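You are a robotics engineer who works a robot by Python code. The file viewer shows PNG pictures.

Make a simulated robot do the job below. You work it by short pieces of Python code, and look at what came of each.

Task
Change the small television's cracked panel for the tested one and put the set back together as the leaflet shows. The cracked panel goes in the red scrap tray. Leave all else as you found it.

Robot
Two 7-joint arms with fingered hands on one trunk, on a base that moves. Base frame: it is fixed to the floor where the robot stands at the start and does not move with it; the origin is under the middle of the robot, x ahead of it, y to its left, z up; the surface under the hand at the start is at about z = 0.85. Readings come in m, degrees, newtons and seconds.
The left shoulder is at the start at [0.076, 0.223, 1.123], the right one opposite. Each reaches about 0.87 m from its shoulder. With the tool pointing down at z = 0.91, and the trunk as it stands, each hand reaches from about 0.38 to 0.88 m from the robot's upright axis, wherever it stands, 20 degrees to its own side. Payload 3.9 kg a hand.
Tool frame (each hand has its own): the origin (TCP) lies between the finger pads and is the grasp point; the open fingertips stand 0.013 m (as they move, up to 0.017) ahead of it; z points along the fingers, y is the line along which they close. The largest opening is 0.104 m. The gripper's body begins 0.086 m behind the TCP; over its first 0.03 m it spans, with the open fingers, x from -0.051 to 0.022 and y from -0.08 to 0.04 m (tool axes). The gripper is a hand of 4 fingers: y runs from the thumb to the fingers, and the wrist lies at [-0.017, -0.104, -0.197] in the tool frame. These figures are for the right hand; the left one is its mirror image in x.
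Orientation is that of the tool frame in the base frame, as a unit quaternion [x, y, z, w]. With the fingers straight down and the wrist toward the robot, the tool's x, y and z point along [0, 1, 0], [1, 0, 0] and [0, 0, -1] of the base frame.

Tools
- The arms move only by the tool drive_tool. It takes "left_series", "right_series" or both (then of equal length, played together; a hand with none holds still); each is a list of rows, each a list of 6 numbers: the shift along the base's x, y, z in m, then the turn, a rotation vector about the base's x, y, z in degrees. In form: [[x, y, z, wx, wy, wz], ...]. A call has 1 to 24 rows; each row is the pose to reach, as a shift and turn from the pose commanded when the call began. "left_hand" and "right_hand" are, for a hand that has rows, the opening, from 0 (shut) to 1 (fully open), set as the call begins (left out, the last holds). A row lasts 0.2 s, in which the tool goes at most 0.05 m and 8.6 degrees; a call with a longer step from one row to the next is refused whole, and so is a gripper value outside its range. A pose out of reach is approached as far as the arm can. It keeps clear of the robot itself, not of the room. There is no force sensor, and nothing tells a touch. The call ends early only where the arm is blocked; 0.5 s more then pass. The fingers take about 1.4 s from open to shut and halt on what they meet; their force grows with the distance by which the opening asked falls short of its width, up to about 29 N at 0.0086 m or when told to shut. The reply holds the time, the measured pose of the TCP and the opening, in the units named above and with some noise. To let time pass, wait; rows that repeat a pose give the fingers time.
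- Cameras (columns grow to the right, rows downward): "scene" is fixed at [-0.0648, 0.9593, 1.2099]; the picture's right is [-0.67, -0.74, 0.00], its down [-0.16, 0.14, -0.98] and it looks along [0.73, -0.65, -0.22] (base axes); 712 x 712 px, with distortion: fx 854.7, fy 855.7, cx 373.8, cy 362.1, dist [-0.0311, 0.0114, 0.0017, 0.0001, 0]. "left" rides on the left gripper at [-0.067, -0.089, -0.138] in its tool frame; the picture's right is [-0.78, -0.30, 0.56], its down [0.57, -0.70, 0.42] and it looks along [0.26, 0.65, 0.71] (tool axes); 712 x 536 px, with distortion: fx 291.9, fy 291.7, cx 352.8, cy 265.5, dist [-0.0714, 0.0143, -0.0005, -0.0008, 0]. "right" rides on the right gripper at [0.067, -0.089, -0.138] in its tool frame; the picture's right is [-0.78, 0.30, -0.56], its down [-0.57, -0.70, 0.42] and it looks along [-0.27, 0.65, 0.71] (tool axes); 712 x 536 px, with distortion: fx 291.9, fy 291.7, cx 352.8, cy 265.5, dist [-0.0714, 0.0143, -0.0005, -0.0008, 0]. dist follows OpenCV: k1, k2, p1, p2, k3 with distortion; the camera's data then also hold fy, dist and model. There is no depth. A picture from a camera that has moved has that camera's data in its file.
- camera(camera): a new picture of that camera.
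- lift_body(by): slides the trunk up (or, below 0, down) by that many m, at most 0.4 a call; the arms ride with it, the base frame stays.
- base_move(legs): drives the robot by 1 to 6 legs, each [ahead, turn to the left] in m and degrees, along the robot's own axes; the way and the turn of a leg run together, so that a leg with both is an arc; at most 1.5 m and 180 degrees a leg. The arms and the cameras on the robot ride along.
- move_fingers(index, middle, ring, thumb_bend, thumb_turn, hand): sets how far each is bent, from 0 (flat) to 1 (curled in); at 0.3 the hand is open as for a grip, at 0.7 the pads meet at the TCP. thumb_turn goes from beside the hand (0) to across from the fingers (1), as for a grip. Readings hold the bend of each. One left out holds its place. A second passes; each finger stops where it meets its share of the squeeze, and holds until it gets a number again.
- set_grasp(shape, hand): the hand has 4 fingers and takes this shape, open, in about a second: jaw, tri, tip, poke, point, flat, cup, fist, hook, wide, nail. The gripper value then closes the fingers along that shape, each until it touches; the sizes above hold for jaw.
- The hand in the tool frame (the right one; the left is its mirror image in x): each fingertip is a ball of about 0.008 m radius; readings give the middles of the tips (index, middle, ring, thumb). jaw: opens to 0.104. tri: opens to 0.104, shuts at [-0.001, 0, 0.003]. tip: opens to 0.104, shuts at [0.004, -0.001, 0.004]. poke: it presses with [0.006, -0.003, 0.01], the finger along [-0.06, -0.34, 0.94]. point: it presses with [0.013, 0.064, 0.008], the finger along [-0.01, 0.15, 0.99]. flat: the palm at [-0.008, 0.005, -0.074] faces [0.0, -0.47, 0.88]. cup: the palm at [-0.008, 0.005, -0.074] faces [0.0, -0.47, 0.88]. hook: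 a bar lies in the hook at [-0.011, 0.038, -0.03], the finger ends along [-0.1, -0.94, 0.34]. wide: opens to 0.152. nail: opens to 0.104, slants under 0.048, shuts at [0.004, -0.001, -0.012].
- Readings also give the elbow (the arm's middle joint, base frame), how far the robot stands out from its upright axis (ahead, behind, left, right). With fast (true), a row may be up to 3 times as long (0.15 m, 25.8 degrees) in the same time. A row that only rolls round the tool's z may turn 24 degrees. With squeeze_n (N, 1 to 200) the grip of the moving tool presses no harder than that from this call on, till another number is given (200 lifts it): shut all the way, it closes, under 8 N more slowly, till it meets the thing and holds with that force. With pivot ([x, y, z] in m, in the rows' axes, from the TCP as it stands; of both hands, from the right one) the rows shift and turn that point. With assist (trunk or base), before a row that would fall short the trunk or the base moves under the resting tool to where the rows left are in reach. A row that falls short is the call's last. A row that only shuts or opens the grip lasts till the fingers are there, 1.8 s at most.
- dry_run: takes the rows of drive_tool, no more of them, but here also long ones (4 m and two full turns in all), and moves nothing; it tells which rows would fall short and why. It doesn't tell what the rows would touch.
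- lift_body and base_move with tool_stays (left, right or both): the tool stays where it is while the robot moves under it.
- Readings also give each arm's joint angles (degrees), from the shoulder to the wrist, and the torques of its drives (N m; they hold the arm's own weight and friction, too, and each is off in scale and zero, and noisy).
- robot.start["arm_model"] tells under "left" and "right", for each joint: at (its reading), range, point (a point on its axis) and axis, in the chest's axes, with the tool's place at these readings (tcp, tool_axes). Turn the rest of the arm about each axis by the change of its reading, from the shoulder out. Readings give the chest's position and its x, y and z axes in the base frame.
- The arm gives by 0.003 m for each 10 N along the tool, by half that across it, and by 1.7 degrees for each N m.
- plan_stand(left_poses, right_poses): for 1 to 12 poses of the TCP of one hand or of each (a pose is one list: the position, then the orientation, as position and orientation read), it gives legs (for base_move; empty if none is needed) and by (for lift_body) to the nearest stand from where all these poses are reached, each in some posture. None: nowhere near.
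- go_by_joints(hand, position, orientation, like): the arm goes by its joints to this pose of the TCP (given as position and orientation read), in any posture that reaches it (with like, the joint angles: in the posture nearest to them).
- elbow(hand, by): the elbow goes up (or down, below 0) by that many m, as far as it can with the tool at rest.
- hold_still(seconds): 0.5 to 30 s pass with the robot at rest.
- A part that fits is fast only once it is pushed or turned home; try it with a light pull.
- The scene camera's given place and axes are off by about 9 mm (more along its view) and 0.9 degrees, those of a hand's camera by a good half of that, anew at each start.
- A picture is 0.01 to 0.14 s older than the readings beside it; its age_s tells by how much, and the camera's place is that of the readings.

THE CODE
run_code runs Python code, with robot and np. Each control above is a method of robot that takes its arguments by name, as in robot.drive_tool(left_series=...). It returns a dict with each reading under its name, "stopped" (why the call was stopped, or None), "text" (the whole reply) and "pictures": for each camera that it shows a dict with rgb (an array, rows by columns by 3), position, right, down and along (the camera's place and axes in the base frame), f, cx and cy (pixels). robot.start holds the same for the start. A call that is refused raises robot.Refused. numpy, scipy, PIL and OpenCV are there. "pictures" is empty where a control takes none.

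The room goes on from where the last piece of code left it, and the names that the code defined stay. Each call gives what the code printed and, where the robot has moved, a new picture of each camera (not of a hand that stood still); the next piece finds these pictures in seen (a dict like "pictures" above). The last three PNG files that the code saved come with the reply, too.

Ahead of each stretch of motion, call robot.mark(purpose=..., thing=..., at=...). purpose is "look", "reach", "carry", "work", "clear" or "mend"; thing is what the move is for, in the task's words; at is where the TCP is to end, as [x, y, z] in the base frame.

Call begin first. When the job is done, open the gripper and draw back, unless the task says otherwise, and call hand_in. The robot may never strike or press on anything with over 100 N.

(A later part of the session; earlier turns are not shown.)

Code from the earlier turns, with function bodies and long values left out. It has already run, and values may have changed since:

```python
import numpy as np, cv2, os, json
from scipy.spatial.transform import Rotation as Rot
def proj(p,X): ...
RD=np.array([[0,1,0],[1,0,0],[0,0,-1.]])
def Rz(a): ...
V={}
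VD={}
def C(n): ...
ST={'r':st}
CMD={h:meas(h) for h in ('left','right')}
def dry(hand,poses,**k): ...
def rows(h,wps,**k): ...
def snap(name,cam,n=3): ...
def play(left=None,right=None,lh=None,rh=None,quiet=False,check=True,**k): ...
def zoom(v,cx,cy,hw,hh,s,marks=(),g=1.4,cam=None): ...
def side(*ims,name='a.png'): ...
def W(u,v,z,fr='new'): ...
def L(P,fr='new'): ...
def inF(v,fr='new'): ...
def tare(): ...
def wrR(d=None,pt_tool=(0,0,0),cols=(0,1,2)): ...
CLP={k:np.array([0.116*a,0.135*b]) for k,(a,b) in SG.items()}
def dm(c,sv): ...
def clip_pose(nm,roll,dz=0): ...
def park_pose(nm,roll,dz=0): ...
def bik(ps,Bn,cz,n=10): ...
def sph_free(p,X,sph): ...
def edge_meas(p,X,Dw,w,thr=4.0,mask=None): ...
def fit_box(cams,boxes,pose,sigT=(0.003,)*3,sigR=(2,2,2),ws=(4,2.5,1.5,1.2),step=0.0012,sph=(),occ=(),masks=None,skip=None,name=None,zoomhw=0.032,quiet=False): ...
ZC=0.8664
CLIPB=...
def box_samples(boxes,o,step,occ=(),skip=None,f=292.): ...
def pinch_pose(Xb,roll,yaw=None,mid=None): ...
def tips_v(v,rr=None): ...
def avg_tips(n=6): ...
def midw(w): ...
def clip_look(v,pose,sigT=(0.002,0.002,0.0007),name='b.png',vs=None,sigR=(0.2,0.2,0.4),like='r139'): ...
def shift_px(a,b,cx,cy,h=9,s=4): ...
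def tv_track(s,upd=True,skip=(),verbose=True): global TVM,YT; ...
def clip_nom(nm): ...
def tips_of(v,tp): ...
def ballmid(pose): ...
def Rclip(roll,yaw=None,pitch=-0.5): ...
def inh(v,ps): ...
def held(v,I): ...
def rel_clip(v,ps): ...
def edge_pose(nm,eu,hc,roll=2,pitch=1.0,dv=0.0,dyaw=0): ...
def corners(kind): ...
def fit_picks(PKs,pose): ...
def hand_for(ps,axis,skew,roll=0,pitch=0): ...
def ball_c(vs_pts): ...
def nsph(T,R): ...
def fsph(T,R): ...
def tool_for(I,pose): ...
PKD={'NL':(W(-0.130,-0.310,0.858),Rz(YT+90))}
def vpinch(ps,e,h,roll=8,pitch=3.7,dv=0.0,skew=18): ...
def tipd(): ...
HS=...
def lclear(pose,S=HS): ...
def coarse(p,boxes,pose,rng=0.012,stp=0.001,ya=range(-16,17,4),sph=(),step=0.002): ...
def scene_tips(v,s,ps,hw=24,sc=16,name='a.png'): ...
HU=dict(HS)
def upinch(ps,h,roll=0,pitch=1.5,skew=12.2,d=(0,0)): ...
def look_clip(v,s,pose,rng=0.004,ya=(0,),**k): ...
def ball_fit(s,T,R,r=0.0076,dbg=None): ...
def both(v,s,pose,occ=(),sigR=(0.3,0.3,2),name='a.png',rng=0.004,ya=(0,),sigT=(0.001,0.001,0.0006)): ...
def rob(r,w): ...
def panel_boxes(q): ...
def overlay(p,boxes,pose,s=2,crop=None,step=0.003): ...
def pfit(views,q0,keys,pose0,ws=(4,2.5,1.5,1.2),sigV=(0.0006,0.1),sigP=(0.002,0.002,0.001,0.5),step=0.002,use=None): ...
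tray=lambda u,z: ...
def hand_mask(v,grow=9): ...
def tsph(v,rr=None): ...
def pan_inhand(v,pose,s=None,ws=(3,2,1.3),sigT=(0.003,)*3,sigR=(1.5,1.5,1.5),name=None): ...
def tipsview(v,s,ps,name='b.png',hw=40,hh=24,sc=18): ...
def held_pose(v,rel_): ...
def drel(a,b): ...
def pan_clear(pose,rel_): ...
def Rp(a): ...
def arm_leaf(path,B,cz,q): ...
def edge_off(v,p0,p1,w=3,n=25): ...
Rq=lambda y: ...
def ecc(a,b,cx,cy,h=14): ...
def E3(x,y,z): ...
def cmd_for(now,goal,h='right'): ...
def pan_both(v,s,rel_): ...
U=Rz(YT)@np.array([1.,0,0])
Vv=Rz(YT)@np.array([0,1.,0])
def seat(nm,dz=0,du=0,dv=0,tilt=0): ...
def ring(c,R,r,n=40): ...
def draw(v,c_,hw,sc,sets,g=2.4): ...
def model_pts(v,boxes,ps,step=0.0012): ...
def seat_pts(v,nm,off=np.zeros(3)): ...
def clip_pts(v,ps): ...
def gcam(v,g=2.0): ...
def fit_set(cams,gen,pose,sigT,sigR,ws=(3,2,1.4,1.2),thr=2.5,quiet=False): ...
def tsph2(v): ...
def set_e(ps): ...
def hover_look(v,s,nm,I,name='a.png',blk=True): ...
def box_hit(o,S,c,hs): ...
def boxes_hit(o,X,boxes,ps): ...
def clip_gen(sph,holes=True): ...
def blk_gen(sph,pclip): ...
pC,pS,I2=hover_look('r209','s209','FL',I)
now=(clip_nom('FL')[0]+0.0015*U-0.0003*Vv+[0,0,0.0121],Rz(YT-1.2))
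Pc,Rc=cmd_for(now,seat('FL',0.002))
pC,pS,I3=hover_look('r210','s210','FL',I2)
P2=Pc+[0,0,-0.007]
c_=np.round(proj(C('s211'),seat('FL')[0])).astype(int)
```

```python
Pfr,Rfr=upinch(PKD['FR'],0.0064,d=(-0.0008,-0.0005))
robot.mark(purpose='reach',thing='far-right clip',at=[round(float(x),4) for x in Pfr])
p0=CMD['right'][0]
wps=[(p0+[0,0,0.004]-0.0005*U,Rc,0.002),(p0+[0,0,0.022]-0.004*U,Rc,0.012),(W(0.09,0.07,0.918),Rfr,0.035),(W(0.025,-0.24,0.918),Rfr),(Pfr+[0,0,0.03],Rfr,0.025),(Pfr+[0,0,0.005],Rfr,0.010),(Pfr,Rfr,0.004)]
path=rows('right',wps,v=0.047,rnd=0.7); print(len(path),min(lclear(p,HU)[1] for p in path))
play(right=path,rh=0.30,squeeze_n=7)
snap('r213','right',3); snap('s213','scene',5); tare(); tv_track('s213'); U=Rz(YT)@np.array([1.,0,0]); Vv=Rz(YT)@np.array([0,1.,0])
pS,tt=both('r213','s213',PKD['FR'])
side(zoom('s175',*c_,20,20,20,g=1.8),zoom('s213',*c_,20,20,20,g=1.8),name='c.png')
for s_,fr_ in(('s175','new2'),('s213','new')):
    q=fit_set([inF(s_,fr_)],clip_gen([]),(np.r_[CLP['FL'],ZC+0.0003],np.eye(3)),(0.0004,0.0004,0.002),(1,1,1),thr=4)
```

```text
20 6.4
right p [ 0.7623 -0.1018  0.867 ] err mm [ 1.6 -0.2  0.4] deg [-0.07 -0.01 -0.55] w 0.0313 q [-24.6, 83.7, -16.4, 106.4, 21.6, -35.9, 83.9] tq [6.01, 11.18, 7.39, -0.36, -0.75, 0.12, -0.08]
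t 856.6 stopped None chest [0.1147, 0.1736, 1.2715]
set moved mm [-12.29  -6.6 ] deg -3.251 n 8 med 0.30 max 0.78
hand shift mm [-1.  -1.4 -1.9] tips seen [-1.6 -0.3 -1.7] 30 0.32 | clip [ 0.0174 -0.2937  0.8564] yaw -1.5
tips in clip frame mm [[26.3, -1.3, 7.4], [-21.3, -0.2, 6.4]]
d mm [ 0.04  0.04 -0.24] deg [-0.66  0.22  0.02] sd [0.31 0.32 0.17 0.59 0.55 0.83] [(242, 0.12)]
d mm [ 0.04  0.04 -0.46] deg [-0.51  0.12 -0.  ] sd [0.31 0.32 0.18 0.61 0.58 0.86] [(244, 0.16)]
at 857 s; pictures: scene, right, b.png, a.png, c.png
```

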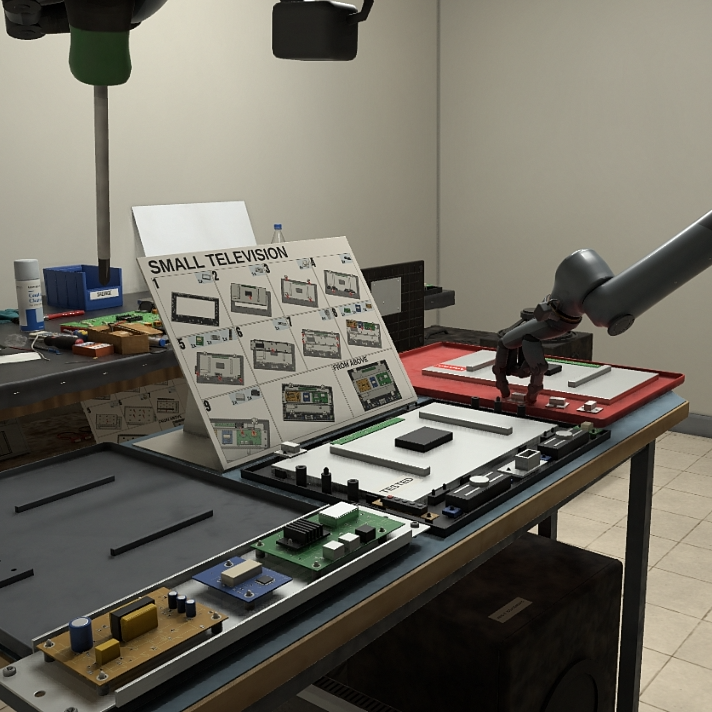

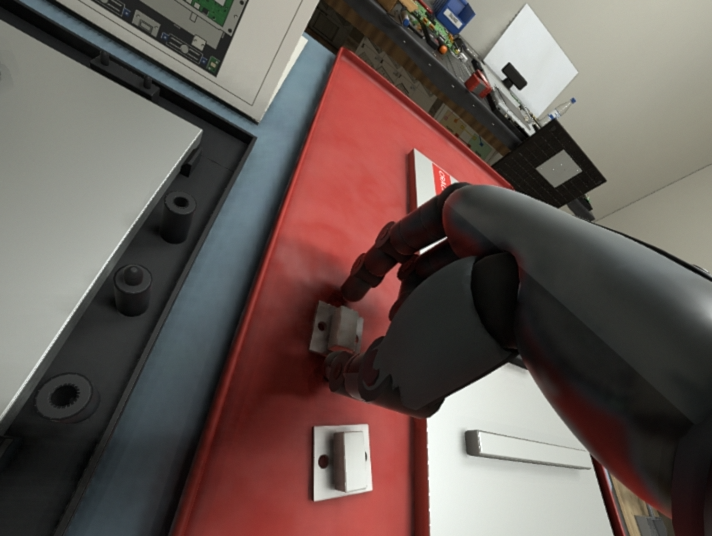

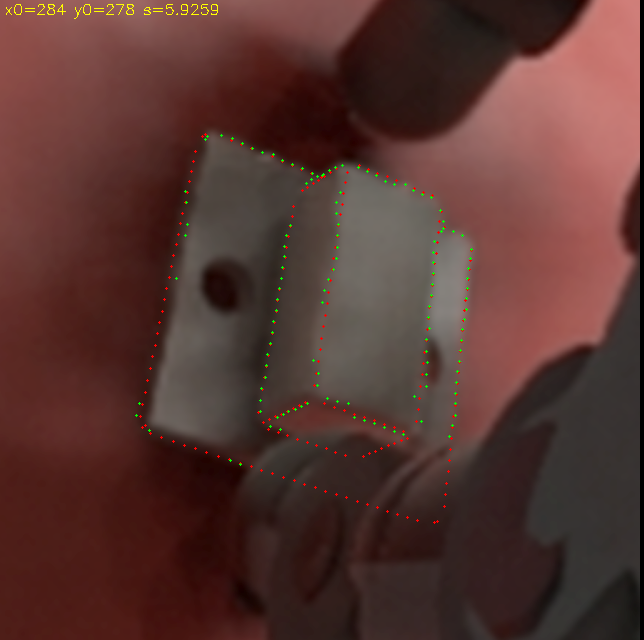

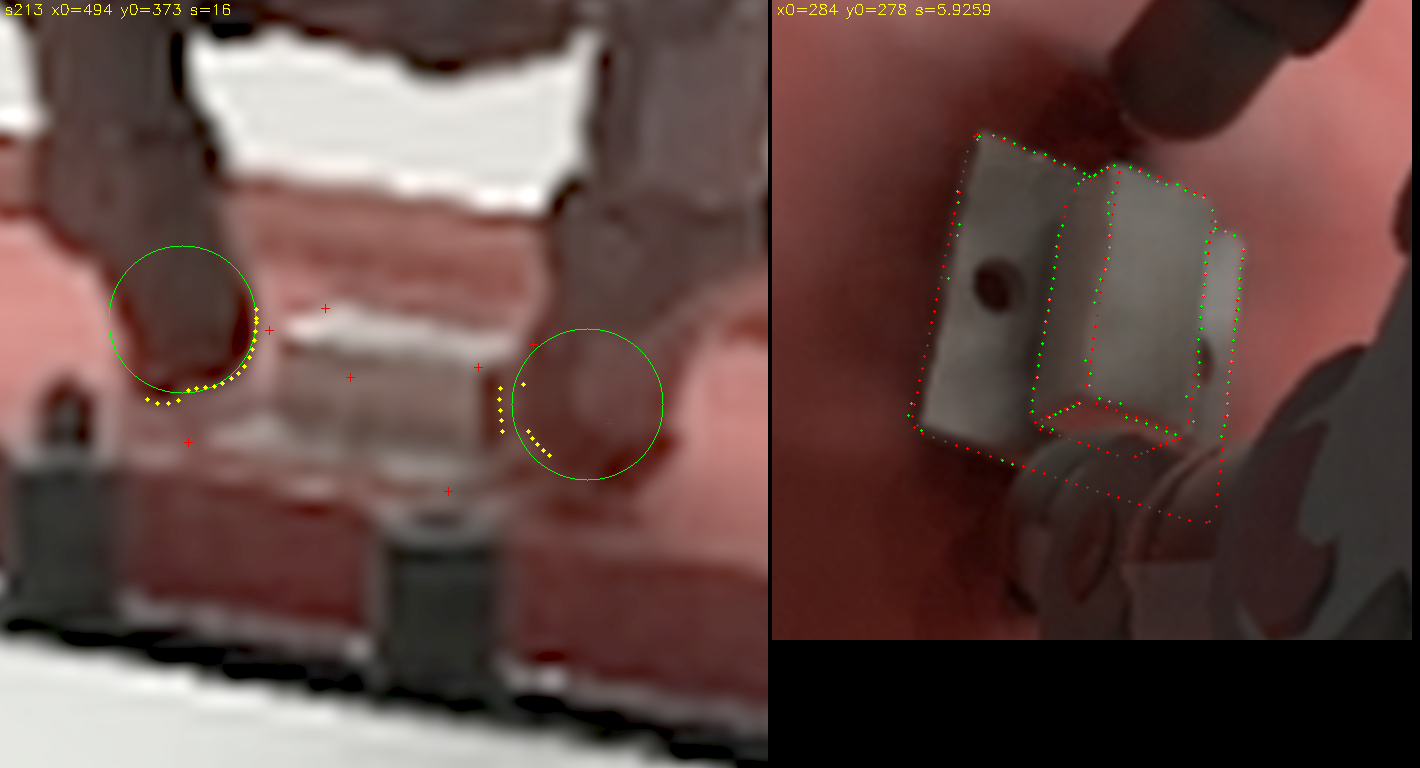

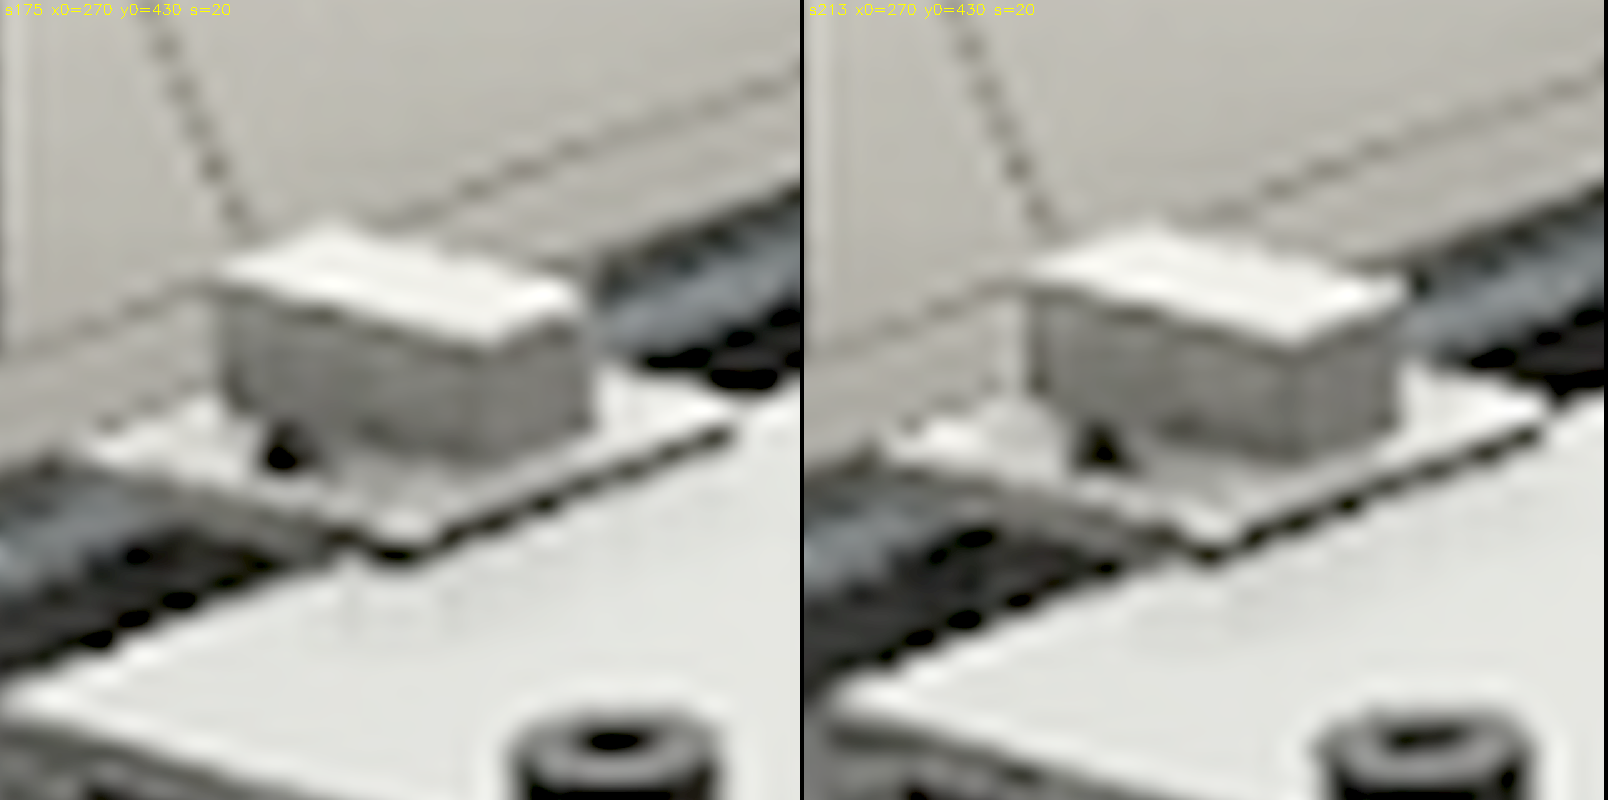

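```python
play(right=[(Pfr,Rfr)]*2,rh=0.0,squeeze_n=7)
print(tipd(),ST['r']['right_fingertips'],ST['r']['right_bend'],np.round(wrR(),1))
snap('r214','right',3); snap('s214','scene',3)
def inhand_look(v,pose,name='a.png',sigT=(0.002,0.002,0.0006),sigR=(1.5,1.5,4)):
    VD[v]=np.zeros(6); sph=tsph2(v); c0=coarse(gcam(v),CLIPB,pose,rng=0.004,ya=(-6,-3,0,3,6),sph=sph)
    pH=fit_set([gcam(v)],clip_gen(sph),c0,sigT,sigR); print('clip',set_e(pH),'tips',np.round((tips_v(v)[[0,3]]-pH[0])@pH[1]*1e3,1).tolist())
    side(draw(v,proj(C(v),pH[0]),45,9,[(clip_pts(v,pH),(255,0,0))]),name=name); I=inh(v,pH); print('in hand',np.round(I[0]*1e3,1),np.round(Rot.from_matrix(I[1].T@RD.T).as_euler('xyz',degrees=True),1)); return pH,I
pH,I=inhand_look('r214',(PKD['FR'][0]+[0,0,0.0006],PKD['FR'][1]))
print('FL was',np.round(I2[0]*1e3,1),np.round(Rot.from_matrix(I2[1].T@RD.T).as_euler('xyz',degrees=True),1))
```

```text
right p [ 0.7613 -0.1014  0.8686] err mm [0.6 0.2 2. ] deg [ 0.18  0.06 -0.55] w 0.0176 q [-24.6, 83.9, -16.4, 106.4, 21.9, -35.8, 83.9] tq [6.05, 11.93, 7.88, -0.49, -0.96, -0.09, -0.07]
t 858.3 stopped None chest [0.1143, 0.174, 1.2714]
36.5 [[0.0076, 0.0135, 0.0039], [-0.0113, -0.0025, -0.0521], [-0.03, -0.0078, -0.0612], [-0.0017, -0.0218, 0.0035]] [0.66, 0.97, 1.0, 0.61, 1.0] [ 1.3  1.  -2.9  0.   0.   0. ]
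d mm [-0.37 -0.05  0.18] deg [-0.12 -0.48 -0.44] sd [0.27 0.3  0.49 0.52 0.79 0.56] [(190, 0.2)]
clip [  16.7 -293.6  857.3] [-0.2 -0.5  1. ] tips [[17.3, -0.6, 7.7], [-19.2, -0.4, 7.6]]
in hand [ 3.7 -3.5 11.4] [  0.4  -0.8 -15.1]
FL was [ 2.4 -1.5 10.9] [  0.8  -2.4 -14.3]
at 858 s; pictures: scene, right, a.png
```

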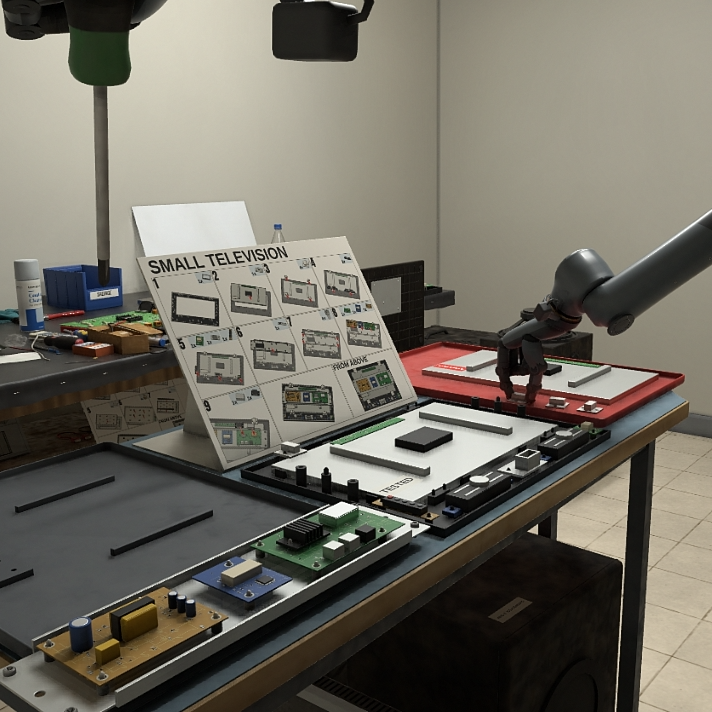

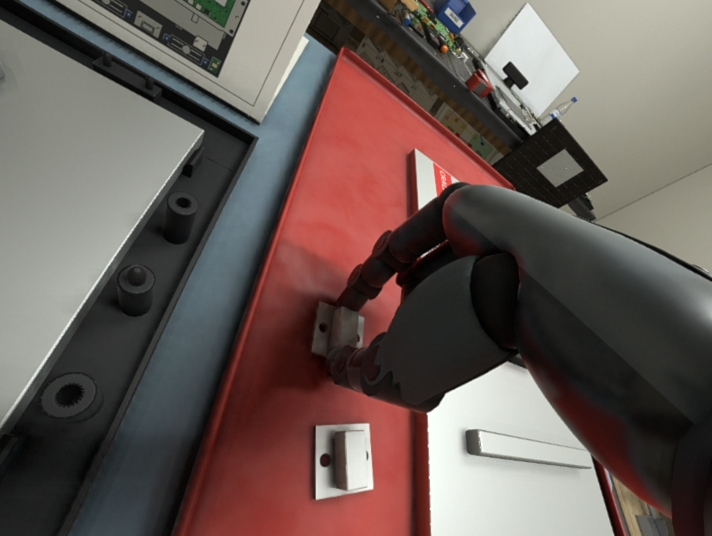

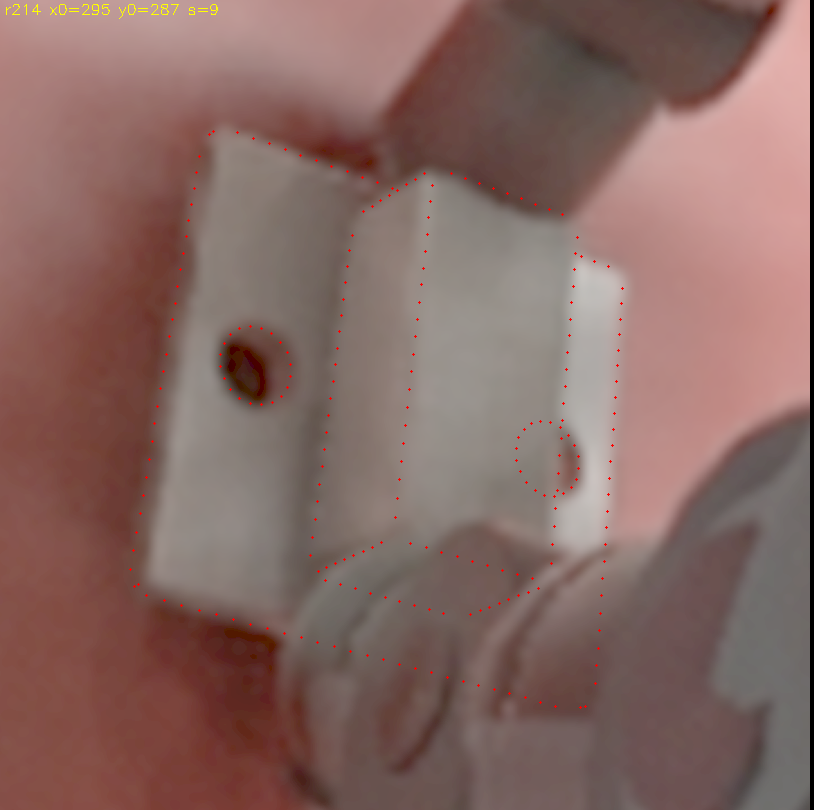

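```python
Ph=tool_for(I,seat('FR',0.0125,du=-0.002)); Pe=tool_for(I,seat('FR')); print(np.round(L(Pe[0])*1e3,1),lclear(Ph,HS),lclear(Pe,HS),lclear(Pe,HU),lclear(V['r178']['tcp'],HS))
robot.mark(purpose='carry',thing='far-right clip',at=[round(float(x),4) for x in Pe[0]])
wps=[(Pfr+[0,0,0.02],Rfr,0.007),(W(0.035,-0.27,0.914),Rfr,0.022),(W(0.095,-0.17,0.916),Ph[1],0.035),(Ph[0]+[0,0,0.012]-0.002*U,Ph[1],0.02),(Ph[0],Ph[1],0.006)]
path=rows('right',wps,v=0.045,rnd=0.7); print(len(path),min(lclear(p,HS)[1] for p in path))
play(right=path)
print(tipd(),ST['r']['right_fingertips']); snap('r215','right',4); snap('s215','scene',4); tare()
pH,I=inhand_look('r215',held_pose('r215',I),sigT=(0.002,0.002,0.0008),sigR=(3,3,4))
pC,pS,I2=hover_look('r215','s215','FR',I)
```

```text
[ 118.5 -139.4  878.1] ('iPIP', np.float64(9.6)) ('iPIP', np.float64(2.4)) ('iPIP', np.float64(-0.7)) ('iPIP', np.float64(5.3))
14 9.6
right p [0.8317 0.0721 0.8912] err mm [0.1 0.1 0.6] deg [ 0.03 -0.12 -0.18] w 0.0166 q [15.7, 65.4, -36.9, 99.5, 24.8, -61.0, 76.9] tq [12.07, 11.43, 9.32, 1.87, -1.43, 0.17, 0.08]
t 861.6 stopped None chest [0.1155, 0.1731, 1.2698]
36.8 [[0.0082, 0.0141, 0.0049], [-0.0113, -0.0018, -0.0576], [-0.0294, -0.0041, -0.0634], [-0.0007, -0.0216, 0.003]]
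d mm [0.26 0.02 0.15] deg [-0.87  2.07 -0.57] sd [0.3  0.31 0.55 0.6  1.02 0.6 ] [(204, 0.21)]
clip [ 116.5 -133.6  878.8] [-0.8  1.9 -0.8] tips [[17.5, -0.1, 7.2], [-19.3, 0.2, 7.3]]
in hand [ 3.7 -3.2 11.2] [  1.8  -2.5 -14.5]
d mm [-0.03  0.06  0.11] deg [-0.06  1.72 -1.04] sd [0.29 0.28 0.5  0.6  0.94 0.6 ] [(208, 0.16)]
clip [ 116.4 -133.5  878.9] [-0.9  3.6 -1.8] tips [[17.3, 0.1, 7.6], [-19.5, -0.3, 6.6]]
d mm [ 0.05  1.39 -0.02] deg [ 0. -0. -0.] sd [0.17 0.17 0.3  0.05 0.05 0.05] [(90, 0.23)]
panel says camera offset [ 2.2 -0.6 -1.7] block says [ 0.   1.4 -0. ]
clip vs seat: hand [ 0.1 -0.  12.3] scene [-0.7 -0.5 12.1]
at 862 s; pictures: scene, right, a.png
```

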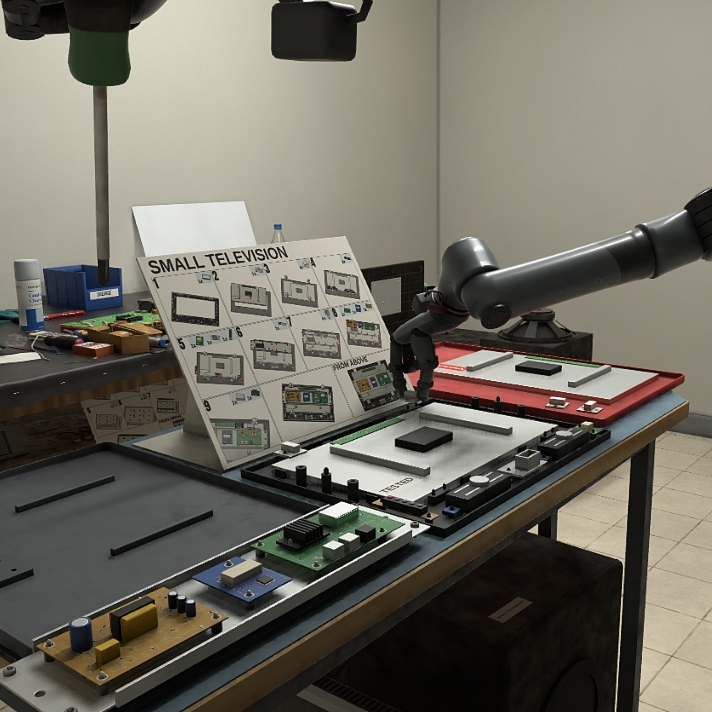

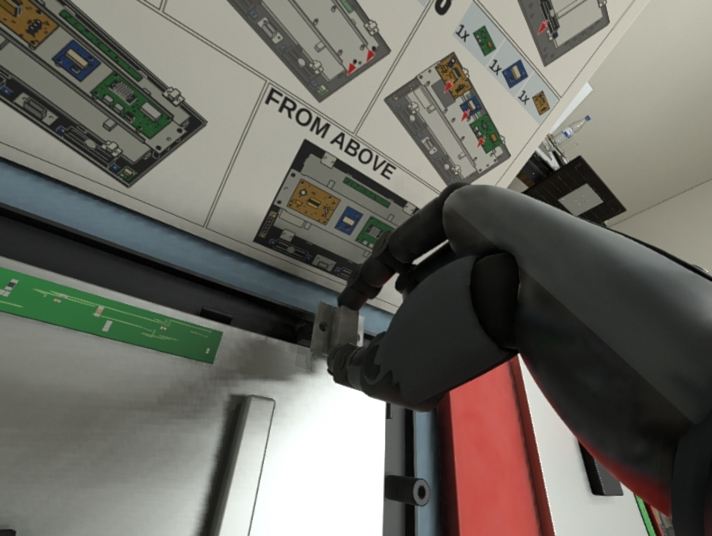

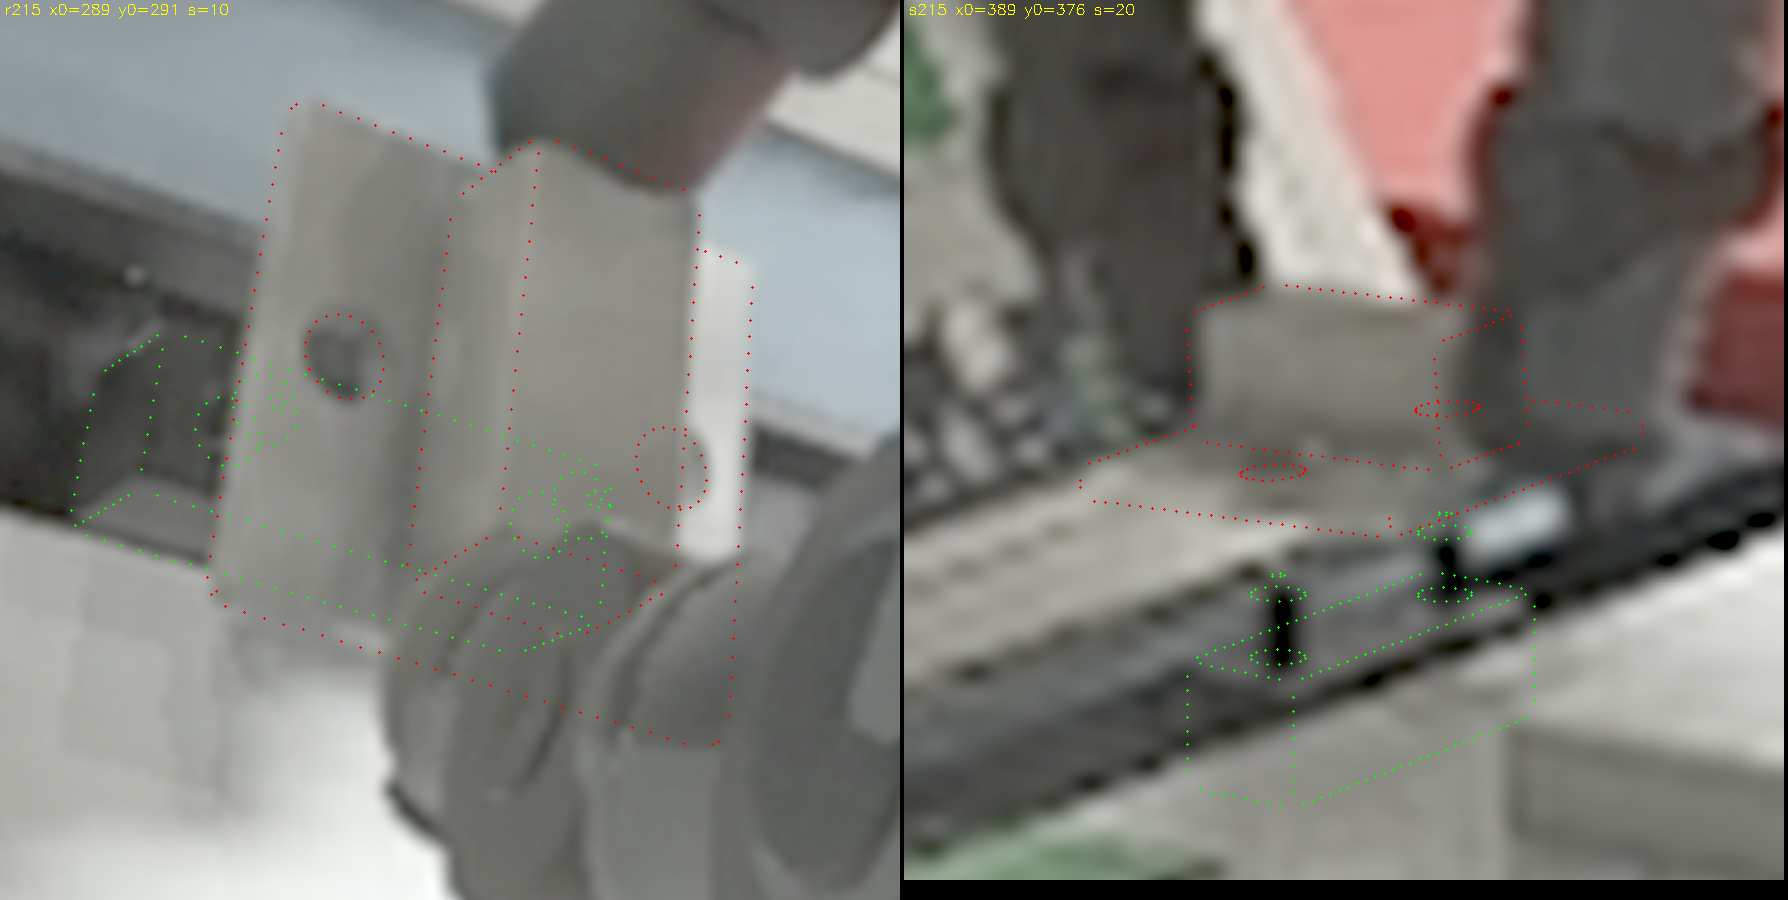

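```python
now=(clip_nom('FR')[0]-0.0003*U-0.0002*Vv+[0,0,0.0122],Rz(YT)@E3(-0.6,1.5,-0.9))
Pc,Rc=cmd_for(now,seat('FR',0.002)); tare(); print(lclear((Pc+[0,0,-0.003],Rc),HS))
play(right=rows('right',[(Pc+[0,0,0.007],Rc,0.002),(Pc,Rc,0.0018)],ease=False))
print(tipd(),np.round(wrR(),1)); snap('r216','right',4); snap('s216','scene',4)
pC,pS,I3=hover_look('r216','s216','FR',I,blk=False)
```

```text
('iPIP', np.float64(5.1))
right p [0.8322 0.0703 0.8812] err mm [ 0.5 -1.8  0.9] deg [-0.13  0.02 -0.26] w 0.0165 q [14.5, 64.7, -37.0, 98.5, 22.5, -58.2, 77.5] tq [12.12, 11.06, 9.53, 2.33, -1.51, 0.18, 0.08]
t 863.2 stopped None chest [0.1156, 0.1731, 1.2698]
36.9 [ 0.9 -0.  -1.3  0.   0.   0. ]
d mm [-0.05  0.13  0.05] deg [ 0.38  1.82 -0.35] sd [0.29 0.28 0.52 0.65 0.92 0.58] [(197, 0.21)]
clip [ 117.8 -134.4  868.7] [ 0.   2.4 -0.2] tips [[17.4, -0.1, 8.3], [-19.5, -0.0, 6.6]]
panel says camera offset [ 2.  -0.9 -2.3] block says [0. 0. 0.]
clip vs seat: hand [1.5 0.5 2. ] scene [ 1.  -0.2  2.9]
at 863 s; pictures: scene, right, a.png
```

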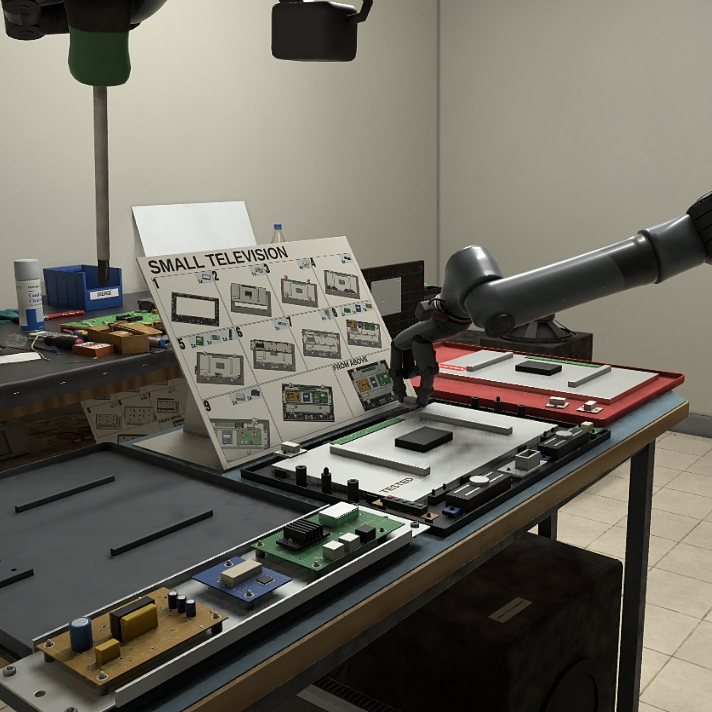

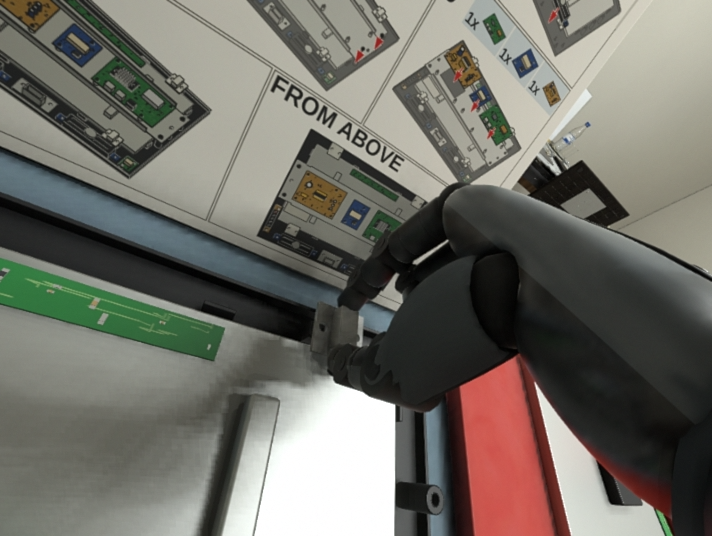

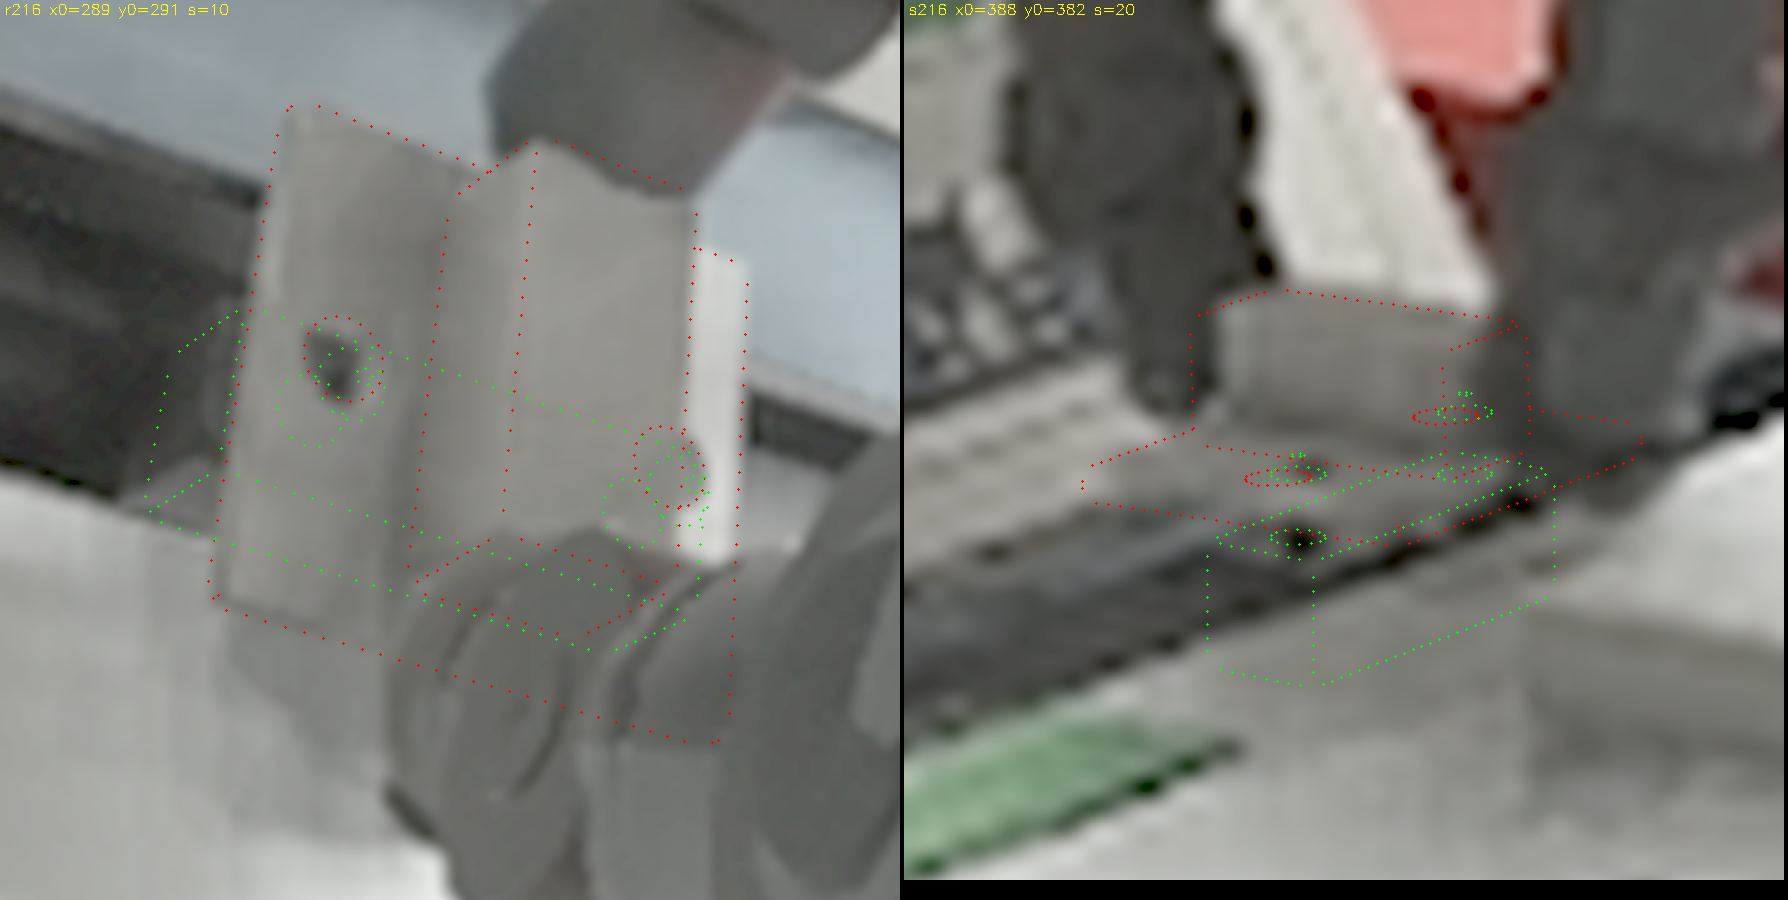

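```python
robot.mark(purpose='work',thing='far-right clip',at=[round(float(x),4) for x in Pc+[0,0,-0.003]])
P2=Pc+[0,0,-0.0078]
play(right=rows('right',[(P2,Rc,0.0018)],ease=False))
print(tipd(),np.round(wrR(),1)); snap('r217','right',4); snap('s217','scene',4)
c_=np.round(proj(C('s217'),seat('FR')[0])).astype(int)
side(zoom('s216',*c_,20,20,15,g=1.8),zoom('s217',*c_,20,20,15,g=1.8),zoom('r217',340,330,40,40,7.5,g=2.2),name='b.png')
```

```text
right p [0.831  0.0711 0.878 ] err mm [-0.7 -1.   5.5] deg [ 0.02 -0.15 -0.1 ] w 0.0164 q [14.7, 64.1, -37.2, 97.6, 22.2, -57.6, 77.4] tq [9.32, 10.27, 6.56, 0.93, -0.62, 0.01, -0.07]
t 864.5 stopped None chest [0.1128, 0.173, 1.2692]
35.7 [0.  0.1 6.  0.  0.  0. ]
at 864 s; pictures: scene, b.png
```

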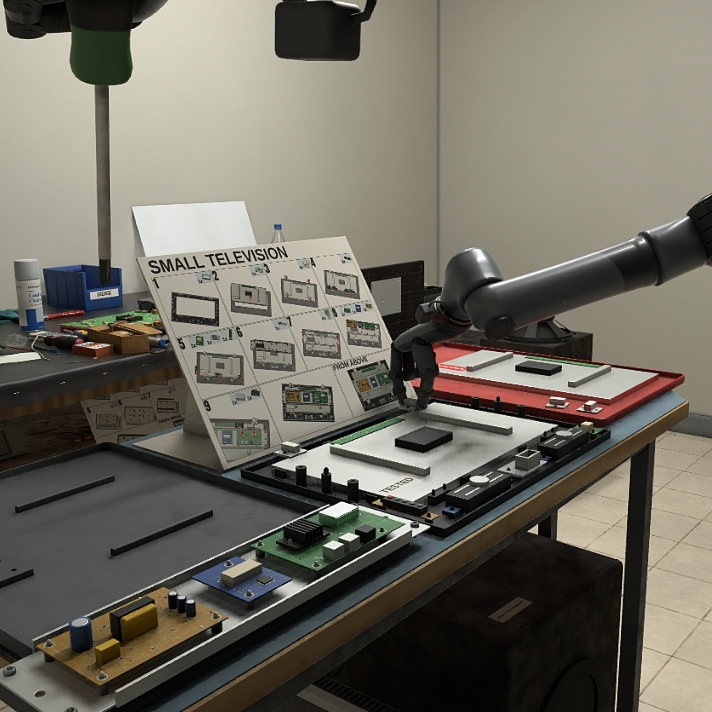

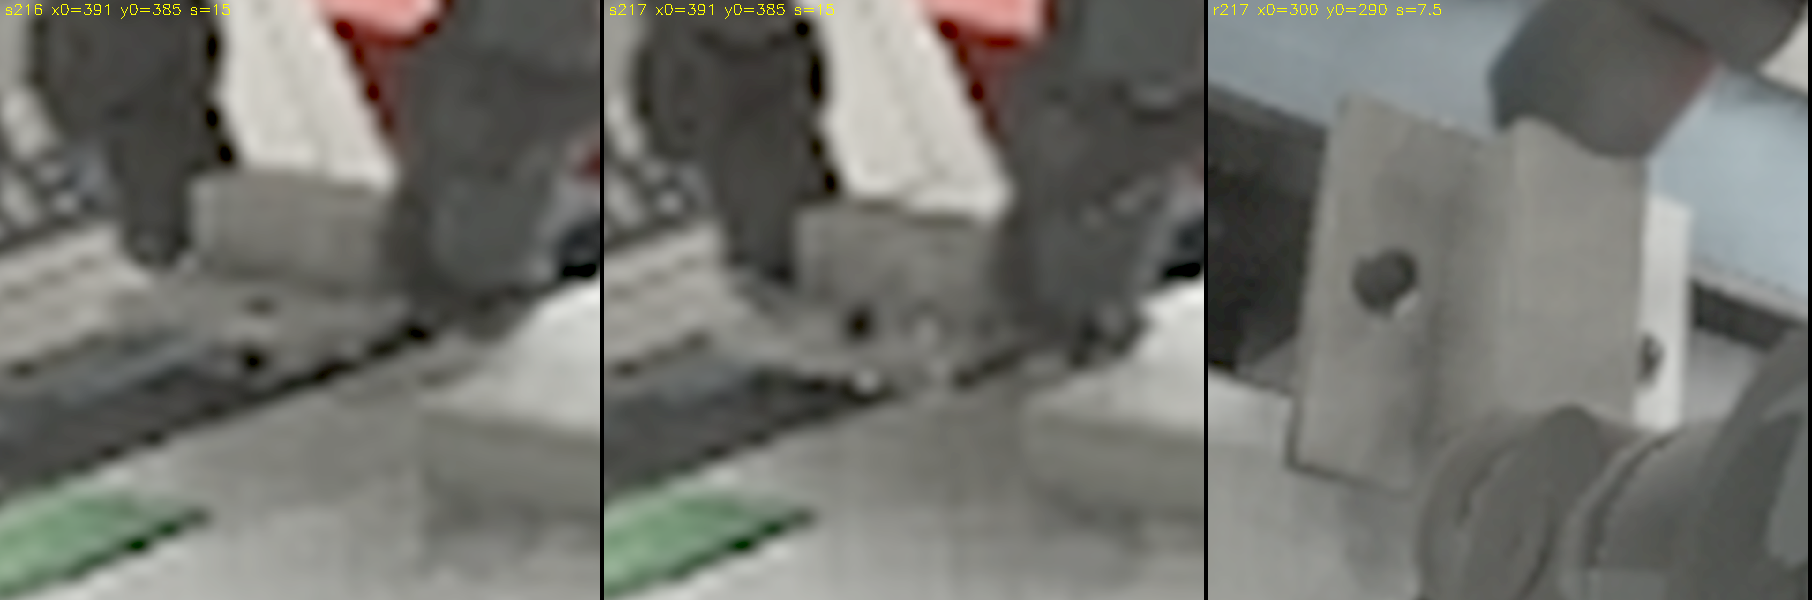

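```python
play(right=[(Pc+[0,0,-0.0095],Rc)]); print(np.round(wrR(),1))
play(right=rows('right',[(Pc+[0,0,-0.003],Rc,0.002),(Pc+[0,0,0.0022],Rc,0.0015)],ease=False),rh=0.0,squeeze_n=1.5)
print(tipd(),ST['r']['right_fingertips'],np.round(wrR(),1)); snap('r218','right',4); snap('s218','scene',4)
side(zoom('s217',*c_,20,20,15,g=1.8),zoom('s218',*c_,20,20,15,g=1.8),zoom('r218',340,330,40,40,7.5,g=2.2),name='b.png')
```

```text
right p [0.831  0.0711 0.8779] err mm [-0.7 -1.   7.1] deg [-0.06 -0.07 -0.1 ] w 0.0164 q [14.7, 64.0, -37.2, 97.5, 22.3, -57.6, 77.3] tq [8.16, 8.22, 5.56, -0.16, -0.37, 0.08, -0.1]
t 864.9 stopped None chest [0.1123, 0.173, 1.2692]
[-2.8 -0.6 11.   0.   0.   0. ]
right p [0.8317 0.0717 0.8834] err mm [ 0.  -0.4  0.9] deg [-0.13  0.02 -0.26] w 0.0163 q [14.4, 64.8, -36.6, 98.8, 22.6, -58.4, 77.3] tq [14.09, 11.81, 10.54, 2.71, -1.56, 0.21, 0.06]
t 866.7 stopped None chest [0.1169, 0.1729, 1.2697]
37.6 [[0.0089, 0.0142, 0.0046], [-0.0116, -0.0035, -0.0502], [-0.0296, -0.0059, -0.0577], [0.0004, -0.0224, 0.004]] [ 2.   0.2 -4.   0.   0.   0. ]
at 867 s; pictures: scene, right, b.png
```

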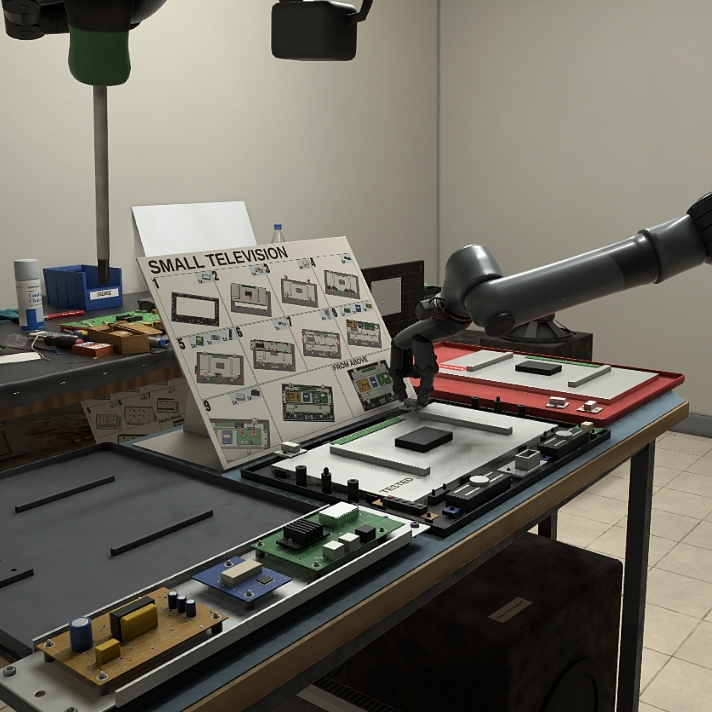

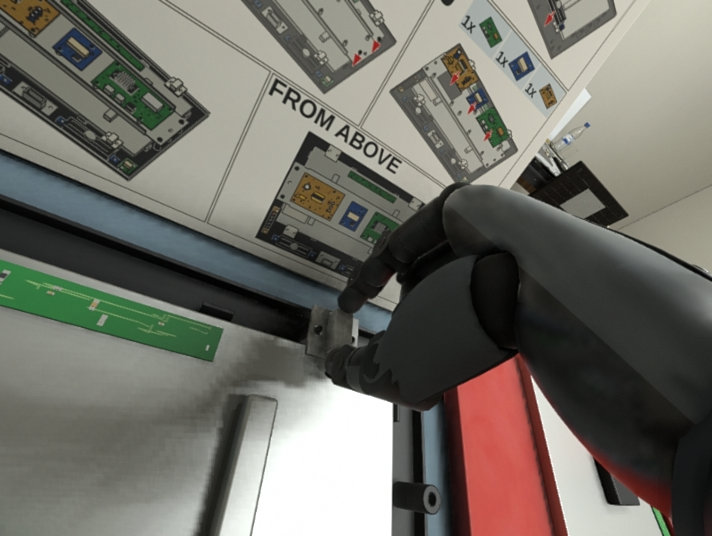

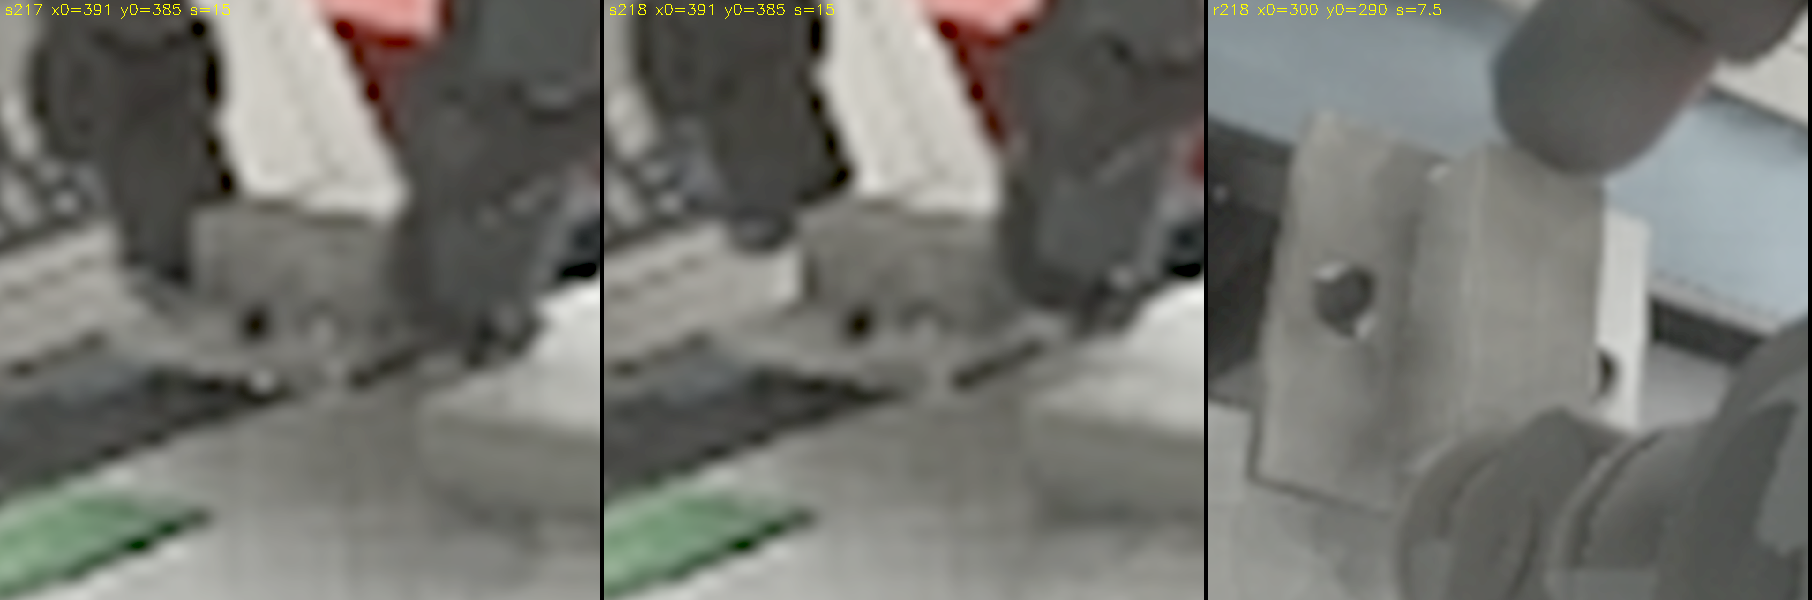

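```python
Pnr,Rnr=upinch(PKD['NR'],0.0062,d=(-0.0014,0.0002))
Pt=tool_for(I,seat('NR',0.003,tilt=8)); Pt2=tool_for(I,seat('NL',0.003,tilt=8))
print(dry('right',[(Pnr+[0,0,0.04],Rnr),(Pnr,Rnr),(Pnr+[0,0,0.04],Rnr),(Pt[0]+[0,0,0.03],Pt[1]),Pt,(Pt2[0]+[0,0,0.03],Pt2[1]),Pt2]))
robot.mark(purpose='reach',thing='near-right clip',at=[round(float(x),4) for x in Pnr])
p0=CMD['right'][0]
wps=[(p0+[0,0,0.003]-0.001*U,Rc,0.0015),(p0+[0,0,0.02]-0.005*U,Rc,0.012),(W(0.07,-0.18,0.916),Rz(3)@Rc,0.03),(W(-0.03,-0.29,0.914),Rnr,0.04),(Pnr+[0,0,0.028],Rnr,0.02),(Pnr+[0,0,0.005],Rnr,0.010),(Pnr,Rnr,0.004)]
path=rows('right',wps,v=0.047,rnd=0.7); print(len(path),min(lclear(p,HU)[1] for p in path))
play(right=path,rh=0.30,squeeze_n=7)
snap('r219','right',3); snap('s219','scene',5); tare(); tv_track('s219'); U=Rz(YT)@np.array([1.,0,0]); Vv=Rz(YT)@np.array([0,1.,0])
pH,I_=inhand_look('r219',PKD['NR'])
side(zoom('s138',*np.round(proj(C('s138'),W(0.116,-0.135,0.87,'new0'))),20,20,20,g=1.8),zoom('s219',*c_,20,20,20,g=1.8),name='c.png')
for s_,fr_ in(('s138','new0'),('s219','new')):
    q=fit_set([inF(s_,fr_)],clip_gen([]),(np.r_[CLP['FR'],ZC+0.0003],np.eye(3)),(0.0004,0.0004,0.002),(1,1,1),thr=4)
```

```text
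every row is in reach
right fingertips at the last pose, as now bent (base frame): [[0.576, 0.306, 0.875], [0.561, 0.288, 0.931], [0.558, 0.27, 0.939], [0.539, 0.301, 0.878]]
16 4.8
right p [ 0.7017 -0.1225  0.8673] err mm [ 0.8 -0.1  0.5] deg [ 0.08  0.08 -0.01] w 0.0317 q [-47.6, 81.5, -0.1, 111.5, 16.6, -24.0, 74.6] tq [2.36, 8.57, 7.33, 0.75, -0.62, 0.06, -0.06]
t 871.1 stopped None chest [0.1166, 0.1725, 1.2734]
set moved mm [-12.31  -6.6 ] deg -3.250 n 10 med 0.26 max 0.76
d mm [-0.55  0.79 -0.11] deg [ 0.32  0.58 -4.3 ] sd [0.27 0.29 0.48 0.57 0.7  0.55] [(214, 0.21)]
clip [ -45.2 -306.1  856.7] [-0.6  0.8  9.3] tips [[23.9, 0.5, 8.1], [-24.2, 1.0, 7.1]]
in hand [ 3.6 -1.4 11.6] [  0.2  -2.  -10.9]
d mm [-0.04 -0.05  1.68] deg [ 0.35 -0.01  0.03] sd [0.35 0.38 0.3  0.92 0.76 0.97] [(138, 0.41)]
d mm [-0.17 -0.11 -0.36] deg [-0.48 -0.13  0.04] sd [0.3  0.35 0.19 0.69 0.65 0.9 ] [(212, 0.15)]
at 871 s; pictures: scene, right, a.png, c.png
```

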